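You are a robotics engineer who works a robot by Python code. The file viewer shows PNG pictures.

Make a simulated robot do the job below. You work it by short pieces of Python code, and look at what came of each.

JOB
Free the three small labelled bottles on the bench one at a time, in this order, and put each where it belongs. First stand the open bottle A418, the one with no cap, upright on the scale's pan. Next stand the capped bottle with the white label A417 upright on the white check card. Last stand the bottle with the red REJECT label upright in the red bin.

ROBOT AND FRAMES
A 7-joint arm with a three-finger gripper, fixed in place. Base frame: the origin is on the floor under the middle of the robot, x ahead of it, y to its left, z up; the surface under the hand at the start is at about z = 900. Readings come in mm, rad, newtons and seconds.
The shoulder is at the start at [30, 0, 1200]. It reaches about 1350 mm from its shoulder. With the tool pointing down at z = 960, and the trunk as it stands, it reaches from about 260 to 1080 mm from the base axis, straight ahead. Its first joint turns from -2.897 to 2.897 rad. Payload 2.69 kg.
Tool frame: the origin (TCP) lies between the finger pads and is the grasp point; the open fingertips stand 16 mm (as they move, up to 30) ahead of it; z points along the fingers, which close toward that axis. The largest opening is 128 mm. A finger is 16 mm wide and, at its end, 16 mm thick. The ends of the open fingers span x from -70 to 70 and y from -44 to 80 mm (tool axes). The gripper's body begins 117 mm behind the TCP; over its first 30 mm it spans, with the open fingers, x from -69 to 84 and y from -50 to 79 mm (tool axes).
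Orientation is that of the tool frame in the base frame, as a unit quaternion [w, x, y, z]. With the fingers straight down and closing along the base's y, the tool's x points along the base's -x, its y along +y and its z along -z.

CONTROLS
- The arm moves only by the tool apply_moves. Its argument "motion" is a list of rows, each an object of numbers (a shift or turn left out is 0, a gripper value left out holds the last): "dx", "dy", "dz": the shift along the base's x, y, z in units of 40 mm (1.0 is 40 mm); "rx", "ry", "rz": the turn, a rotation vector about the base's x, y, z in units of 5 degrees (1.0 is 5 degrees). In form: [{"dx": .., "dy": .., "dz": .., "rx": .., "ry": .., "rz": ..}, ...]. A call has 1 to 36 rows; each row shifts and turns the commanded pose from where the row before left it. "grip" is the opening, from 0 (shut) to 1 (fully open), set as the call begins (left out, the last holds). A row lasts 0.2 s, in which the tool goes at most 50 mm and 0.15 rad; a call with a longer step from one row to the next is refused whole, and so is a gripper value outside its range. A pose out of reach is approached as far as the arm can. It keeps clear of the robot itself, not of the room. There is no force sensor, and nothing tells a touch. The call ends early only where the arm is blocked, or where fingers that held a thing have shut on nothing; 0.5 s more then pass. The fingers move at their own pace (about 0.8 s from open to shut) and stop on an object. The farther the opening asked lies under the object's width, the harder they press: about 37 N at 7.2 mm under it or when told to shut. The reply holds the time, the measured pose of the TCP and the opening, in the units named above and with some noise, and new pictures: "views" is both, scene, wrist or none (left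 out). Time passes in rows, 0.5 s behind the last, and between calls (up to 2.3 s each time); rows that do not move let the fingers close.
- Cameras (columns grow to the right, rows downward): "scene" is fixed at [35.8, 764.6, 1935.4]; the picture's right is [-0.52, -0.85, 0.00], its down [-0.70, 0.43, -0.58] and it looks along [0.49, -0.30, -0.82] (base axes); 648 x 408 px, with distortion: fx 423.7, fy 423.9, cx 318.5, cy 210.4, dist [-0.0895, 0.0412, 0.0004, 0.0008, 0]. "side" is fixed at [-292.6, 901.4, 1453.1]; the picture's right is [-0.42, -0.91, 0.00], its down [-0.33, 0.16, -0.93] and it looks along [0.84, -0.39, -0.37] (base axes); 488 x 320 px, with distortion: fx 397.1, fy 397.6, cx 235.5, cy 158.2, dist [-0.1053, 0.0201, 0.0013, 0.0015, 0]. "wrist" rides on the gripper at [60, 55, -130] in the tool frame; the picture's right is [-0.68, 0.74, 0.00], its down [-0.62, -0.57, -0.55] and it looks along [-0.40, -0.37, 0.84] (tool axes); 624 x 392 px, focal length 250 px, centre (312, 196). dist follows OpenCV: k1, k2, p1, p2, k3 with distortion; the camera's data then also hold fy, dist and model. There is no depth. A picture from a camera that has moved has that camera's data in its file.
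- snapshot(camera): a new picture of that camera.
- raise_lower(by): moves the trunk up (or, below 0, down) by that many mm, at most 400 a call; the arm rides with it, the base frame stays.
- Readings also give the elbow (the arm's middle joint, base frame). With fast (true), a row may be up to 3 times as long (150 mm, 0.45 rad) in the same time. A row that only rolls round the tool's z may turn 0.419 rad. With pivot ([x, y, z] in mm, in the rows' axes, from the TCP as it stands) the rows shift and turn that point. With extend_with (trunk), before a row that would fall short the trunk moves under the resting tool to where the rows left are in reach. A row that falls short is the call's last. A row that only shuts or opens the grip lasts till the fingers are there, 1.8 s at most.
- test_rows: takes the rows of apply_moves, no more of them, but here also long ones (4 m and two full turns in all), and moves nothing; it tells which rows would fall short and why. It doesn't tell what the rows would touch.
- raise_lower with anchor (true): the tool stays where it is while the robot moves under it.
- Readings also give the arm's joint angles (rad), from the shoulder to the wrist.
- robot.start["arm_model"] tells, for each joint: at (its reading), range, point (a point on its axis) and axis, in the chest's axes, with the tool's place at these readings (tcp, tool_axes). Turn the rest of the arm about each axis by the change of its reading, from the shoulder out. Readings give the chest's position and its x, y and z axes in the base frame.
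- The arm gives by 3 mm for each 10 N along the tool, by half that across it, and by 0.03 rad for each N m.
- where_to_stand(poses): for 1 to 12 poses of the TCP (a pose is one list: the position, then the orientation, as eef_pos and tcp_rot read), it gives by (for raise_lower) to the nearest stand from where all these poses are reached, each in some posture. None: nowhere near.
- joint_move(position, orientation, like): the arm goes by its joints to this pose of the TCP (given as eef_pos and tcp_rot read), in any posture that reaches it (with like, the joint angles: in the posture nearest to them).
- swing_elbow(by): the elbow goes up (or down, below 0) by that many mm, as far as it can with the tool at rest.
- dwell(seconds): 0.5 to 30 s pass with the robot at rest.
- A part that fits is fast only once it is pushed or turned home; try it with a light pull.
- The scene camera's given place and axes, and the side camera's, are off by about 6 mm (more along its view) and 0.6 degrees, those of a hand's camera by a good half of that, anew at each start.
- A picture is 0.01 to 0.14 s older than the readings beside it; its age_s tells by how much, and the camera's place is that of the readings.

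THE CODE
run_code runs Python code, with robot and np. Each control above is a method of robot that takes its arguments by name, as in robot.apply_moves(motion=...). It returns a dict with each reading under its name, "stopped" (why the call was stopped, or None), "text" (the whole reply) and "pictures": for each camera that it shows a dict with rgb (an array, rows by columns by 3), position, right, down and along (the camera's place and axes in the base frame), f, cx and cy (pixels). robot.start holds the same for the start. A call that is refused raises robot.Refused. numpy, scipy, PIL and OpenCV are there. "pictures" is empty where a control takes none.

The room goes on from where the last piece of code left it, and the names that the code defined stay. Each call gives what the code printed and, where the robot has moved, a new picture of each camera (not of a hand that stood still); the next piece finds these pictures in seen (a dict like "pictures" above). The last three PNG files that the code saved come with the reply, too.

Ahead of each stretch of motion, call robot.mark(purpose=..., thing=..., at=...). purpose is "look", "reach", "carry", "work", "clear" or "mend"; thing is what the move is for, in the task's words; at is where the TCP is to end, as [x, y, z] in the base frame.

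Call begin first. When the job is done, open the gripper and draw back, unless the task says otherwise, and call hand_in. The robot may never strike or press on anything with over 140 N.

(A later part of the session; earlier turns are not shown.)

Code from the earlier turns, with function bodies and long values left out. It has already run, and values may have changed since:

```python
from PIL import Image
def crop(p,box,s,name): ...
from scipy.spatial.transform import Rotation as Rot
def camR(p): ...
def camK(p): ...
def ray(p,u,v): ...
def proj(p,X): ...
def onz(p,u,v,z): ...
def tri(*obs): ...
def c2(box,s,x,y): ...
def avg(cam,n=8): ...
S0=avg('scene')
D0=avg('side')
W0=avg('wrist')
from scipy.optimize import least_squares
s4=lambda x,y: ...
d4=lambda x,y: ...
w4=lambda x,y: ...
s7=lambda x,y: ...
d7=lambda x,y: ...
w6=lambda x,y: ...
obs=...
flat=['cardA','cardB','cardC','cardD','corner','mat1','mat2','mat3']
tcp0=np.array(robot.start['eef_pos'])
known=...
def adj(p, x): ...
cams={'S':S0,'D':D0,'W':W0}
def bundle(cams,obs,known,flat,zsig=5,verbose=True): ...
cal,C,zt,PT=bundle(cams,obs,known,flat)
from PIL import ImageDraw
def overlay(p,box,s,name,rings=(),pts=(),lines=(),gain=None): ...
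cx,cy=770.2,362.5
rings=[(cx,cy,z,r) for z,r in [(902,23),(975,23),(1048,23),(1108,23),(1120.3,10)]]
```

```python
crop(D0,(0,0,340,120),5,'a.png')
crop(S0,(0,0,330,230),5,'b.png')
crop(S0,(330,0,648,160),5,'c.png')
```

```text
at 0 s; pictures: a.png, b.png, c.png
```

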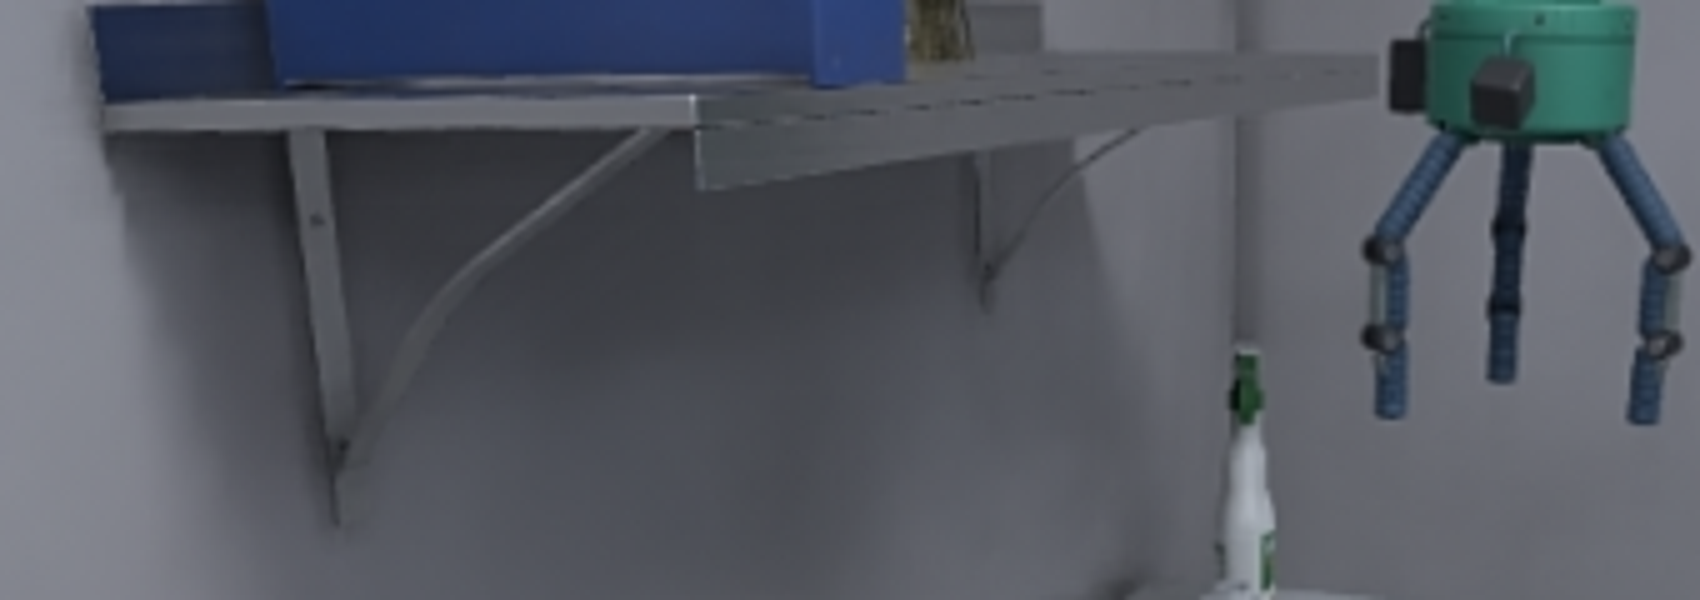

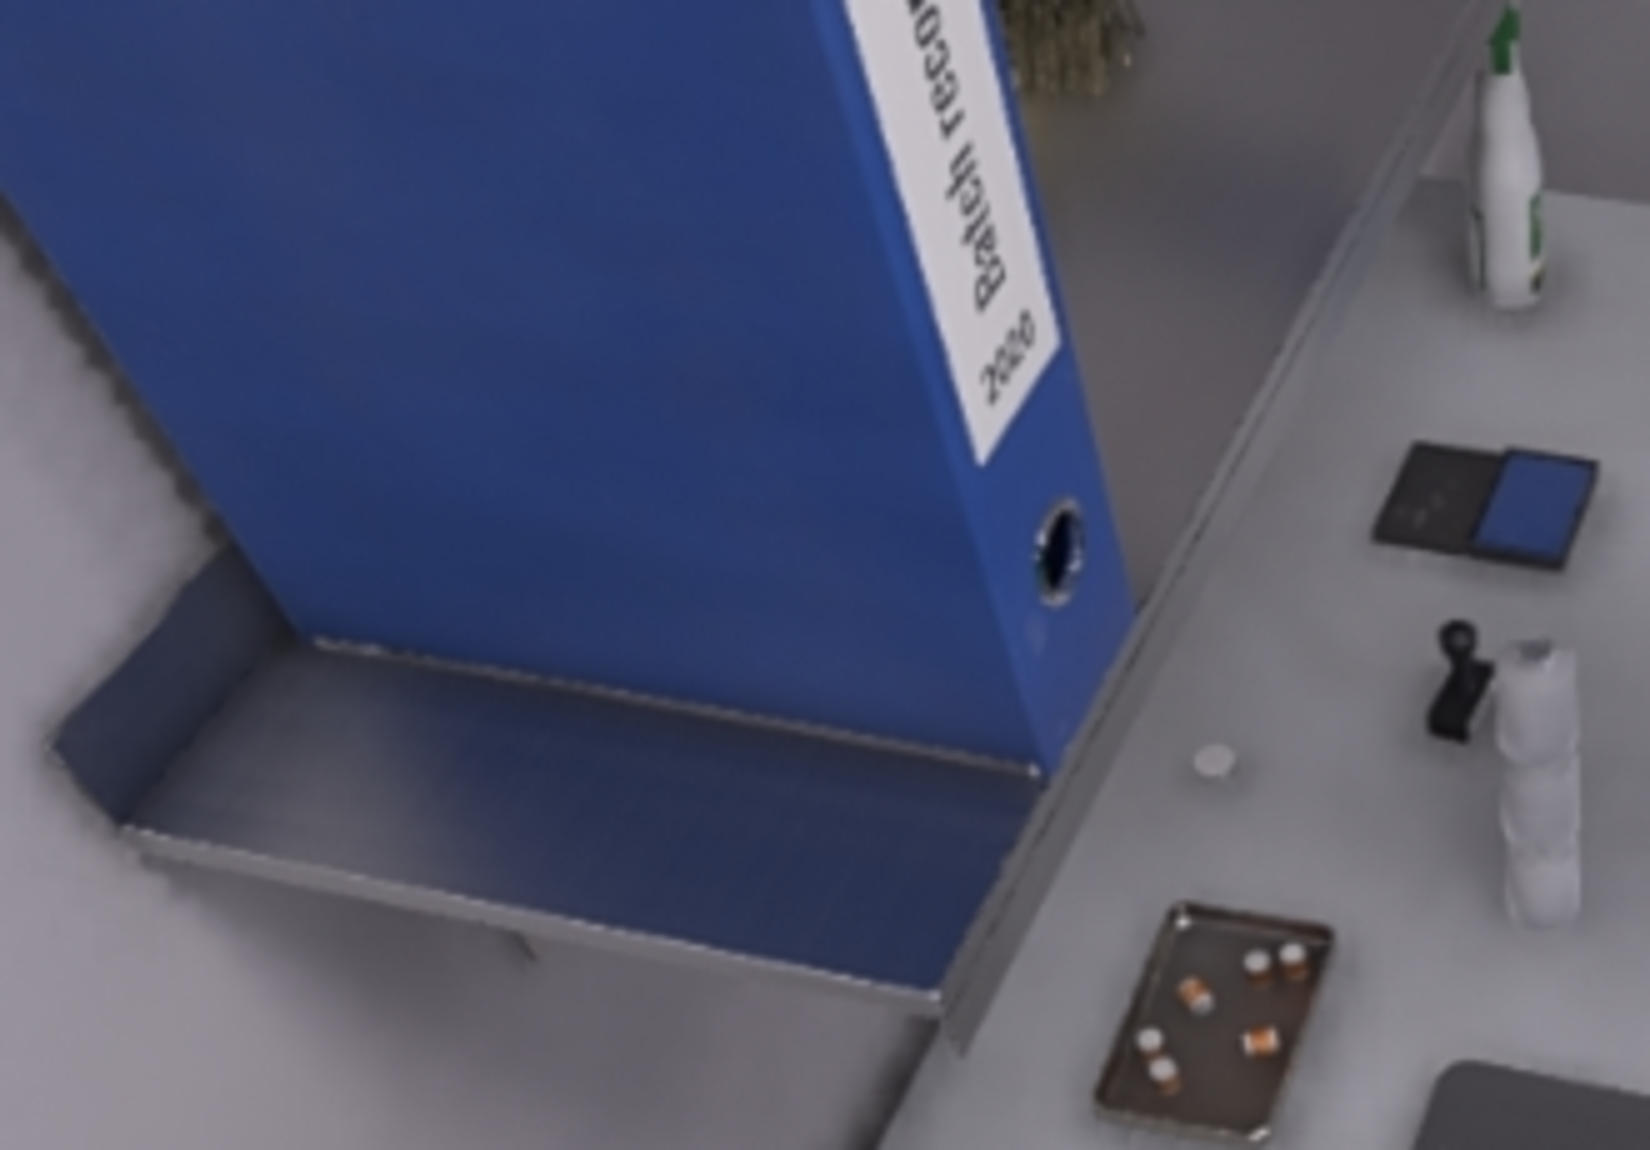

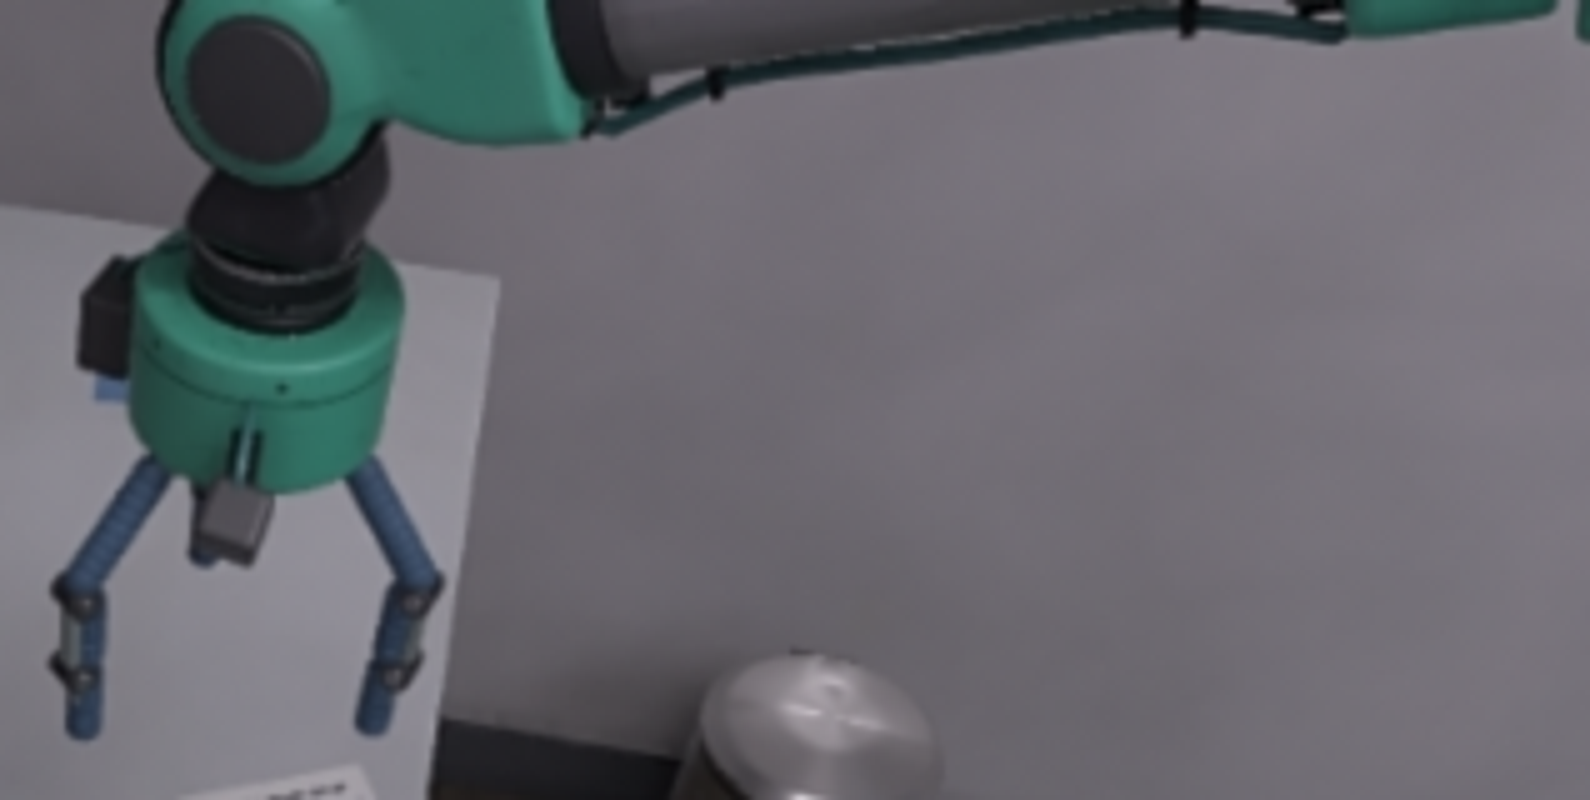

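```python
s5=lambda x,y:c2((0,0),5,x,y)
top=tri((C['S'],*s5(938,997)),(C['D'],*s5(693,96)));bot=tri((C['S'],*s5(962,1058)),(C['D'],*s5(700,190)));back=tri((C['S'],*s5(124,827)),(C['D'],*s5(100,104)))
print(top,bot,back)
# bench edge direction
e1=PT['corner'];e2=onz(C['S'],*s4(1030,1075),902);tt=(e1-e2)[:2];tt/=np.linalg.norm(tt);nn=np.array([-tt[1],tt[0]])
print('t',tt.round(4).tolist(),'n',nn.round(4).tolist(),'edge',nn@e1[:2])
for uv in [(938,997),(1140,605),(1300,310),(1472,5)]:
    X=onz(C['S'],*s5(*uv),top[0][2]);print(X,nn@X[:2],tt@X[:2])
for uv in [(962,1058),(1120,740),(1420,180)]:
    X=onz(C['S'],*s5(*uv),bot[0][2]);print(X,nn@X[:2],tt@X[:2])
print('stack',nn@[cx,cy],tt@[cx,cy])
AM=robot.start['arm_model'];ch=np.array(robot.start['chest position'])
wc=np.array(AM['point'][5])+ch;ax=np.array(AM['axis'][5]);ra=np.array([ax[1],-ax[0],0])
t=np.linspace(0,2*np.pi,50)
circ=lambda off,r:wc+ax*off+r*(np.outer(np.cos(t),ra)+np.outer(np.sin(t),[0,0,1]))
overlay(C['S'],(330,0,480,110),9,'a.png',lines=[circ(0,45),circ(40,42),circ(55,25),[wc-60*ax,wc+60*ax]],rings=[(*tcp0[:2],tcp0[2]+117,50),(*tcp0[:2],tcp0[2]+180,50)])
```

```text
(array([ 458.7,  741.8, 1428.1]), [0.6, 0.6]) (array([ 460.2,  741.7, 1394.5]), [0.0, 0.0]) (array([ 668.4,  951.4, 1427.7]), [1.2, 1.2])
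t [0.7081, -0.7061] n [0.7061, 0.7081] edge 486.1288289739578
[ 458.5  741.2 1428.1] 848.6107600851504 -198.69600957686765
[ 582.   620.3 1428.1] 850.1429602733427 -25.910278471898845
[ 703.6  498.6 1428.1] 849.8956079259019 146.16218233276027
[ 871.9  327.9 1428.1] 847.8478510318911 385.81247603201865
[ 460.2  741.7 1394.5] 850.1429253609192 -197.8583442164805
[ 559.3  644.3 1394.5] 851.1319529705349 -58.933870394576
[ 806.4  392.6 1394.5] 847.4087785012672 293.7359977385582
stack 800.5374181400393 289.40306176279444
at 0 s; pictures: a.png
```

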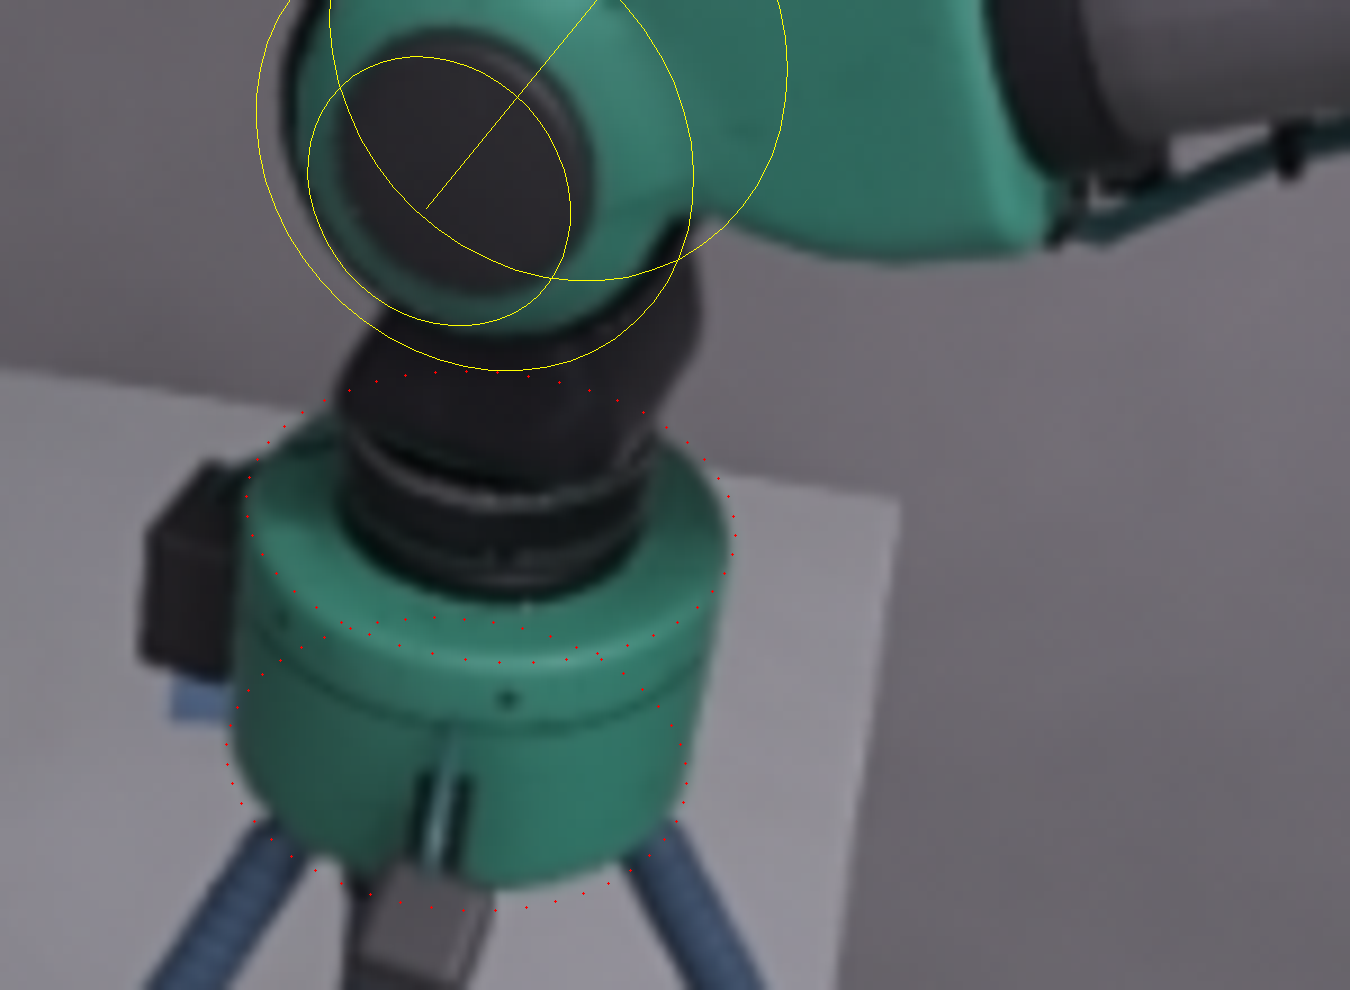

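```python
W1=avg('wrist',24);S1=avg('scene',24);D1=avg('side',24)
def redmap(p,box,s,name):
    a=p['rgb'].astype(float);g=a.mean(2,keepdims=True)
    sub=a[box[1]:box[3],box[0]:box[2]];m=np.median((sub/ (sub.mean(2,keepdims=True)+1e-6)).reshape(-1,3),0)
    b=np.clip(g+(a/m-g)*8,0,255).astype(np.uint8);crop(b,box,s,name)
redmap(W1,(375,130,470,225),9,'a.png');redmap(S1,(285,120,335,195),10,'b.png');redmap(D1,(222,110,272,192),10,'c.png')
```

```text
at 0 s; pictures: a.png, b.png, c.png
```

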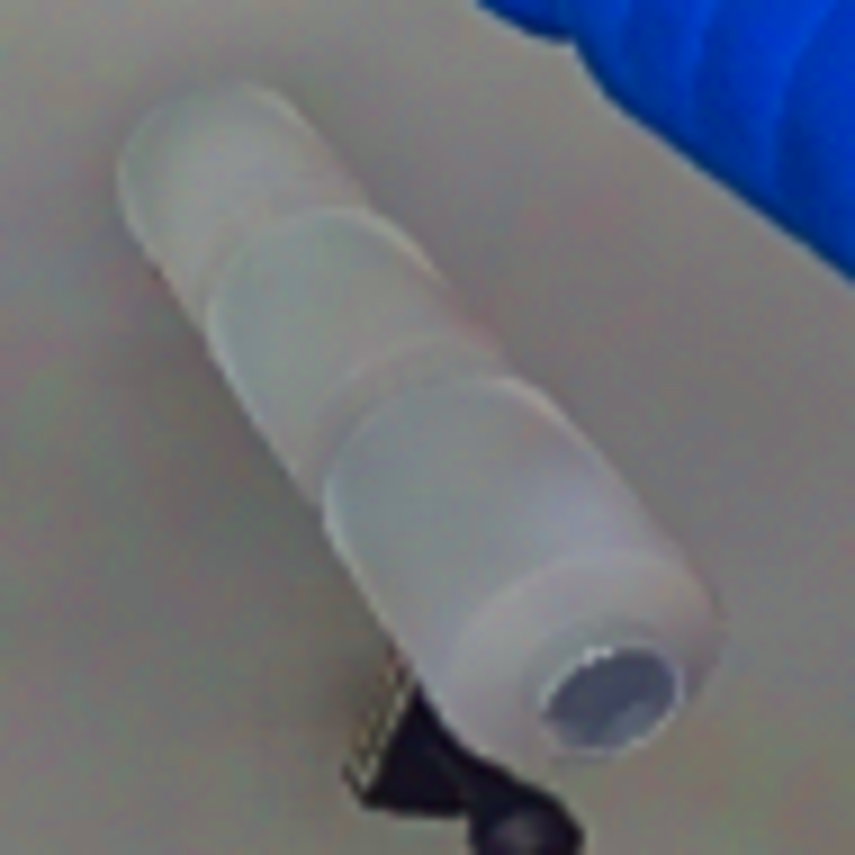

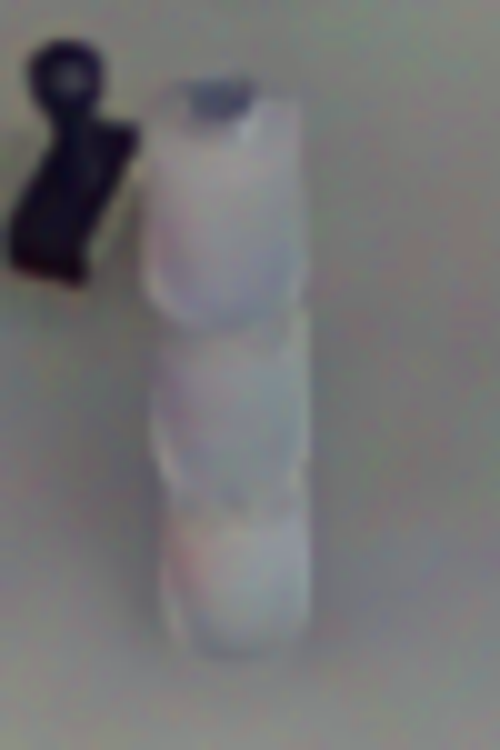

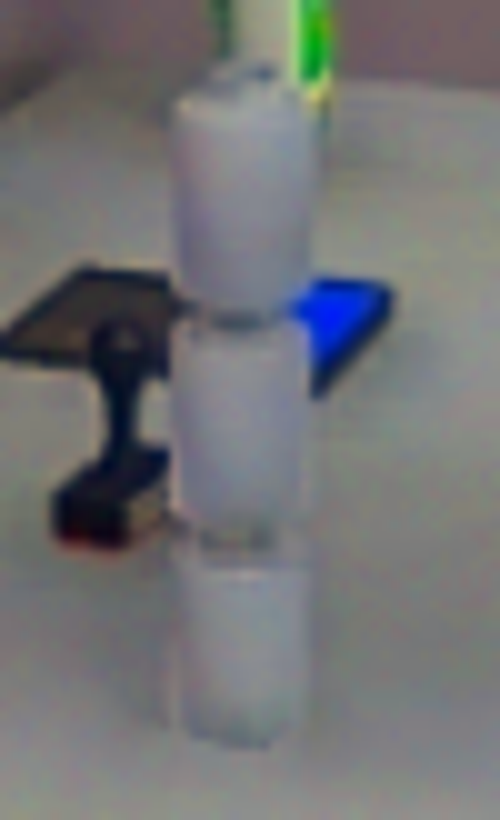

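```python
from scipy.interpolate import PchipInterpolator
from scipy.ndimage import gaussian_filter1d
R0=Rot.from_quat([0,1,0,0])
def q2R(q): return Rot.from_quat([q[1],q[2],q[3],q[0]])
def ori(yaw): return Rot.from_euler('z',yaw,degrees=True)*R0
cur={'p':np.array(robot.start['eef_pos'],float),'R':R0}
def plan(wps,Rend=None,vmax=36,acc=9,vend=3,blend=12,rotspan=(0,1),wmax=7.8):
    """flowing path through wps (corners rounded), eased at both ends -> rows, poses"""
    pts=np.vstack([cur['p']]+[np.array(w,float) for w in wps])
    d=np.r_[0,np.cumsum(np.linalg.norm(np.diff(pts,axis=0),axis=1))]
    N=max(int(d[-1]*4),20);s=np.linspace(0,d[-1],N)
    Q=np.c_[[np.interp(s,d,pts[:,i]) for i in range(3)]].T
    if len(wps)>1:
        E=np.vstack([2*Q[0]-Q[:0:-1],Q,2*Q[-1]-Q[-2::-1]])
        Q=gaussian_filter1d(E,blend*N/d[-1],axis=0,mode='nearest')[N-1:2*N-1]
    s=np.r_[0,np.cumsum(np.linalg.norm(np.diff(Q,axis=0),axis=1))];L=s[-1]
    Rend=Rend if Rend is not None else cur['R']
    rv=(Rend*cur['R'].inv()).as_rotvec();ang=np.degrees(np.linalg.norm(rv))
    u=np.clip((s/L-rotspan[0])/(rotspan[1]-rotspan[0]),0,1)
    u=gaussian_filter1d(np.r_[-u[:0:-1],u,2-u[-2::-1]],N*.04)[N-1:2*N-1]
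    v=np.minimum(vmax,wmax/np.maximum(ang*np.gradient(u,s),1e-9))
    v[0]=min(v[0],1.5);v[-1]=min(v[-1],vend);ds=np.diff(s)
    for i in range(1,N): v[i]=min(v[i],np.sqrt(v[i-1]**2+2*acc*ds[i-1]))
    for i in range(N-2,-1,-1): v[i]=min(v[i],np.sqrt(v[i+1]**2+1.2*acc*ds[i]))
    T=np.r_[0,np.cumsum(2*ds/(v[1:]+v[:-1]))];n=int(np.ceil(T[-1]))
    ti=np.linspace(0,T[-1],n+1)
    Pp=np.c_[[np.interp(ti,T,Q[:,i]) for i in range(3)]].T;U=np.interp(ti,T,u)
    rows=[]
    for i in range(n):
        dp=(Pp[i+1]-Pp[i])/40;dr=np.degrees(rv)*(U[i+1]-U[i])/5
        rows.append({k:round(float(x),5) for k,x in zip(('dx','dy','dz','rx','ry','rz'),np.r_[dp,dr])})
    return dict(rows=rows,P=Pp,R=[Rot.from_rotvec(rv*x)*cur['R'] for x in U])
def go(pl,grip=None):
    kw={} if grip is None else {'grip':grip}
    r=robot.apply_moves(motion=pl['rows'],**kw)
    cur['p']=pl['P'][-1];cur['R']=pl['R'][-1]
    print(r['text']);print('stopped',r['stopped'],'pos err',np.array(r['eef_pos'])-cur['p'],'rot err deg',np.degrees((q2R(r['tcp_rot'])*cur['R'].inv()).as_rotvec()).round(2).tolist())
    if r['stopped']:
        cur['p']=np.array(r['eef_pos'],float);cur['R']=q2R(r['tcp_rot']);raise RuntimeError(r['stopped'])
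    return r
def fingers(p,R,op=128):
    r=op/2+8
    return p+R.apply(np.array([[0,r,16],[.866*r,-.5*r,16],[-.866*r,-.5*r,16]]))
n3=np.r_[nn,0];t3=np.r_[tt,0]
pre=np.array([cx,cy,1120.])-35*n3
pl=plan([[715,330,1190],pre],ori(150),rotspan=(0,.88),acc=4,blend=20)
print(len(pl['rows']))
for p,R in zip(pl['P'],pl['R']):
    F=fingers(p,R);print(p,'n',round(p@n3),'tip z',round(F[0,2]),'gap',round(np.linalg.norm(F[:,:2]-[cx,cy],axis=1).min()-31))
print(robot.test_rows(motion=pl['rows'])['text'])
```

```text
25
[ 551.5  314.  1283.4] n 612 tip z 1267 gap 147
[ 554.4  314.3 1281.8] n 614 tip z 1266 gap 142
[ 560.5  314.9 1278.2] n 619 tip z 1262 gap 131
[ 569.8  315.8 1272.9] n 626 tip z 1257 gap 116
[ 579.9  316.8 1267.2] n 634 tip z 1251 gap 101
[ 590.   317.8 1261.4] n 642 tip z 1245 gap 87
[ 600.2  318.8 1255.6] n 649 tip z 1240 gap 74
[ 610.3  319.8 1249.8] n 657 tip z 1234 gap 63
[ 620.4  320.7 1244. ] n 665 tip z 1228 gap 53
[ 630.5  321.7 1238.3] n 673 tip z 1222 gap 46
[ 640.6  322.7 1232.5] n 681 tip z 1216 gap 41
[ 650.7  323.7 1226.7] n 689 tip z 1211 gap 38
[ 660.9  324.7 1220.9] n 697 tip z 1205 gap 36
[ 671.   325.7 1215.1] n 704 tip z 1199 gap 36
[ 681.1  326.7 1209.3] n 712 tip z 1193 gap 37
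[ 691.   327.7 1203.1] n 720 tip z 1187 gap 38
[ 700.6  328.7 1196.5] n 727 tip z 1180 gap 39
[ 709.3  329.8 1188.8] n 734 tip z 1173 gap 38
[ 716.6  331.  1179.9] n 740 tip z 1164 gap 30
[ 722.7  332.2 1170. ] n 746 tip z 1154 gap 23
[ 728.3  333.4 1158.9] n 750 tip z 1143 gap 18
[ 733.7  334.7 1147.1] n 755 tip z 1131 gap 16
[ 738.   335.8 1137.2] n 759 tip z 1121 gap 17
[ 741.4  336.7 1129.4] n 762 tip z 1113 gap 19
[ 743.9  337.3 1123.7] n 764 tip z 1108 gap 21
[ 745.5  337.7 1120. ] n 766 tip z 1104 gap 22
every row is in reach
at 0 s; pictures: scene, wrist, side
```

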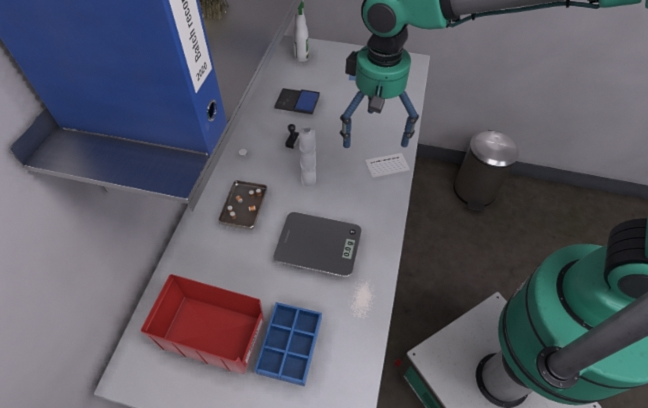

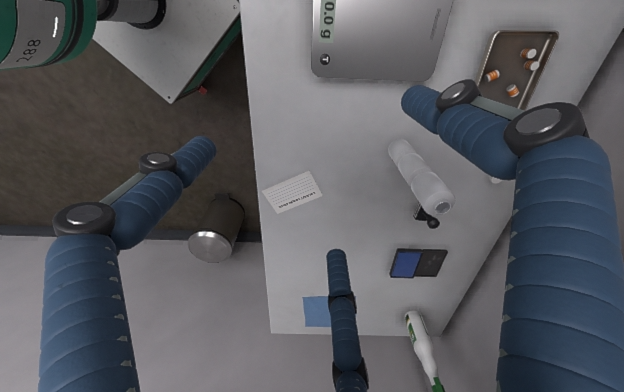

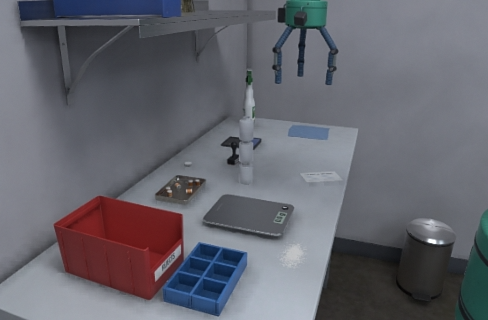

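```python
robot.mark(purpose='reach',thing='open bottle A418',at=[cx,cy,1086])
r1=go(pl)
Wa=avg('wrist');Sa=avg('scene');Da=avg('side')
CW=lambda p:adj(p,cal[12:18]);CS=lambda p:adj(p,cal[0:6]);CD=lambda p:adj(p,cal[6:12])
rings=[(cx,cy,z,r) for z,r in [(902,22.5),(976,22.5),(1050,22.5),(1108,22.5),(1120.3,10)]]
print(proj(CW(Wa),[[cx,cy,902],[cx,cy,1120]]))
overlay(CW(Wa),(240,20,440,230),6,'a.png',rings)
crop(Da,(180,0,340,195),6,'b.png')
crop(Sa,(230,0,420,195),6,'c.png')
```

```text
clock: 5.4
eef_pos: [745.2, 336.7, 1119.3]
tcp_rot: [-0.001, 0.966, -0.259, 0.0]
opening: 127.9
joint angles: [-0.44, 0.456, 0.244, 1.424, 0.002, 1.016, -2.178]
elbow: [332.3, 142.0, 1628.2]
joints allow a turn about the tool's z of: [5.061, -0.698]
trunk travel left (down, up): [-147.0, 203.0]
chest position: [0.6, 0.5, 1199.3]
chest axes: [[1.0, -0.0002, -0.0002], [0.0002, 1.0, 0.0], [0.0002, 0.0, 1.0]]
stopped None pos err [-0.3 -1.  -0.7] rot err deg [0.11, -0.03, -0.02]
[[289.3 115.4]
 [263.5 210.9]]
at 5 s; pictures: scene, wrist, side, a.png, b.png, c.png
```

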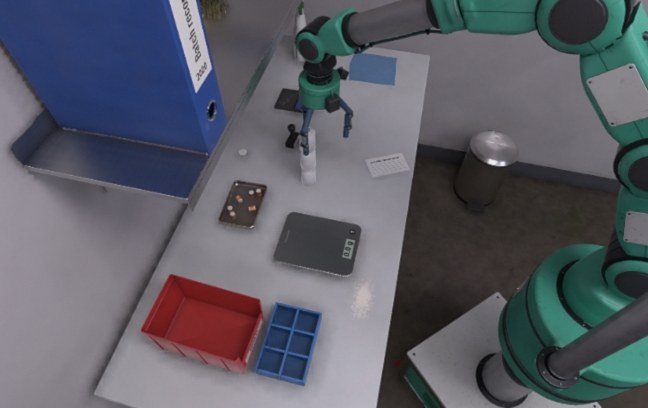

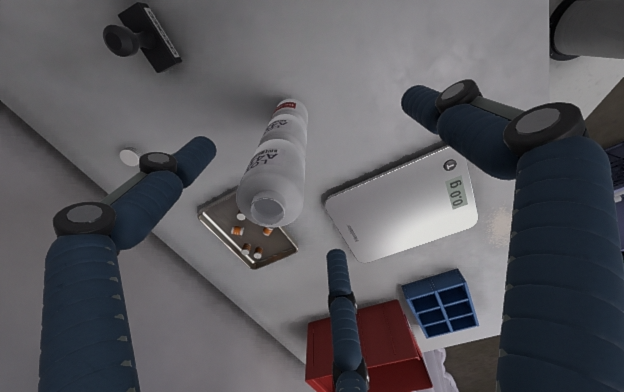

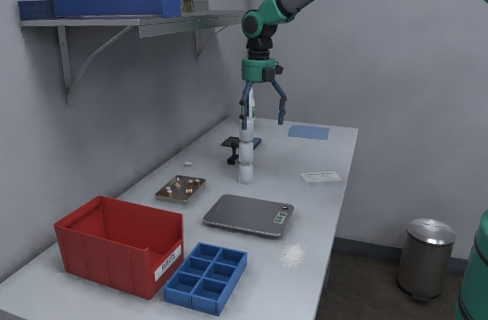

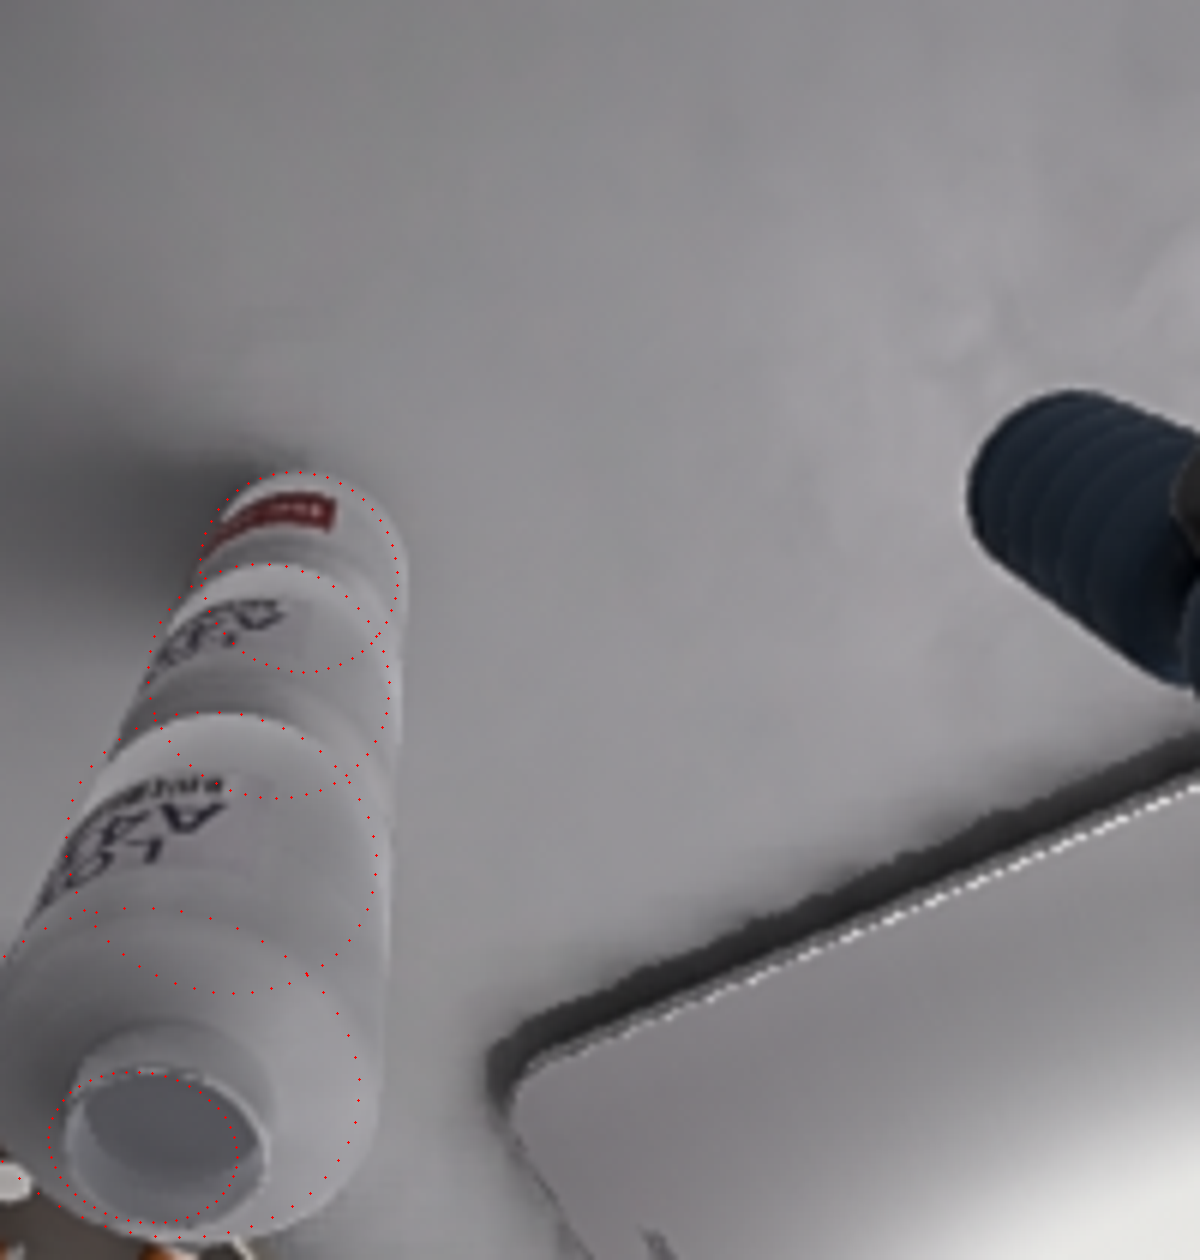

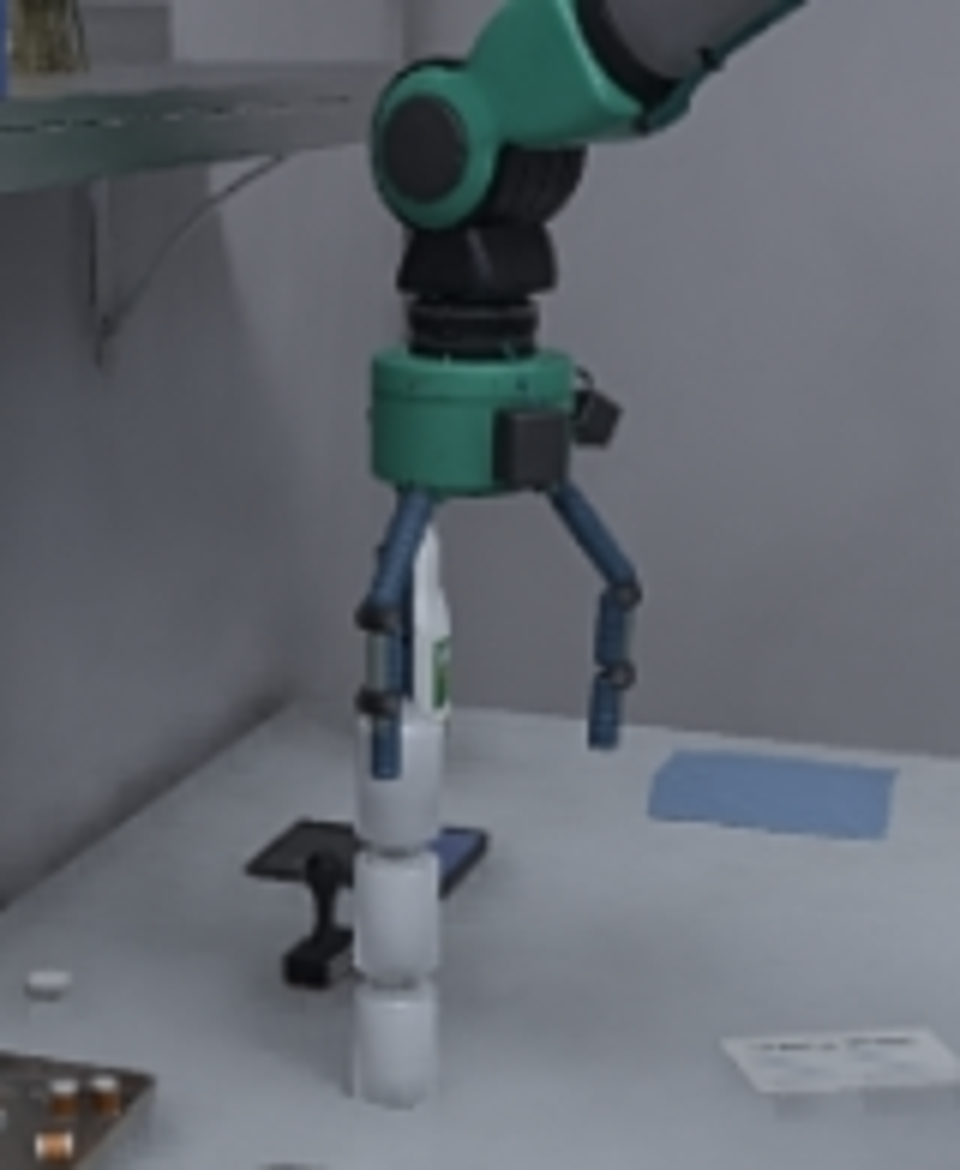

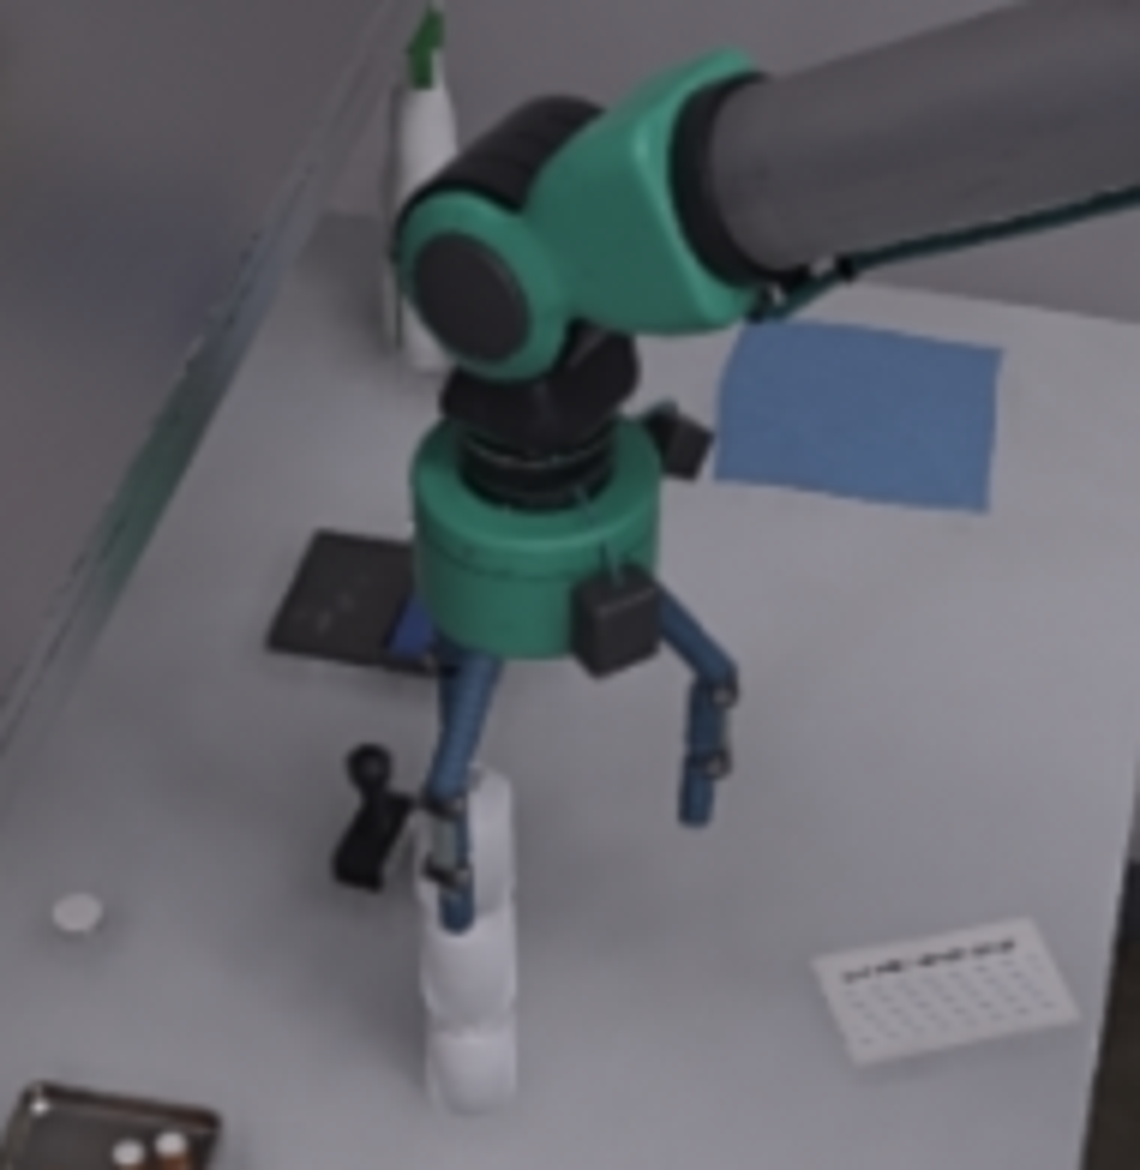

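```python
crop(Wa,(180,90,360,280),7,'a.png')
crop(Wa,(300,130,500,350),6,'b.png')
crop(Wa,(90,0,470,200),4,'c.png')
```

```text
at 5 s; pictures: a.png, b.png, c.png
```

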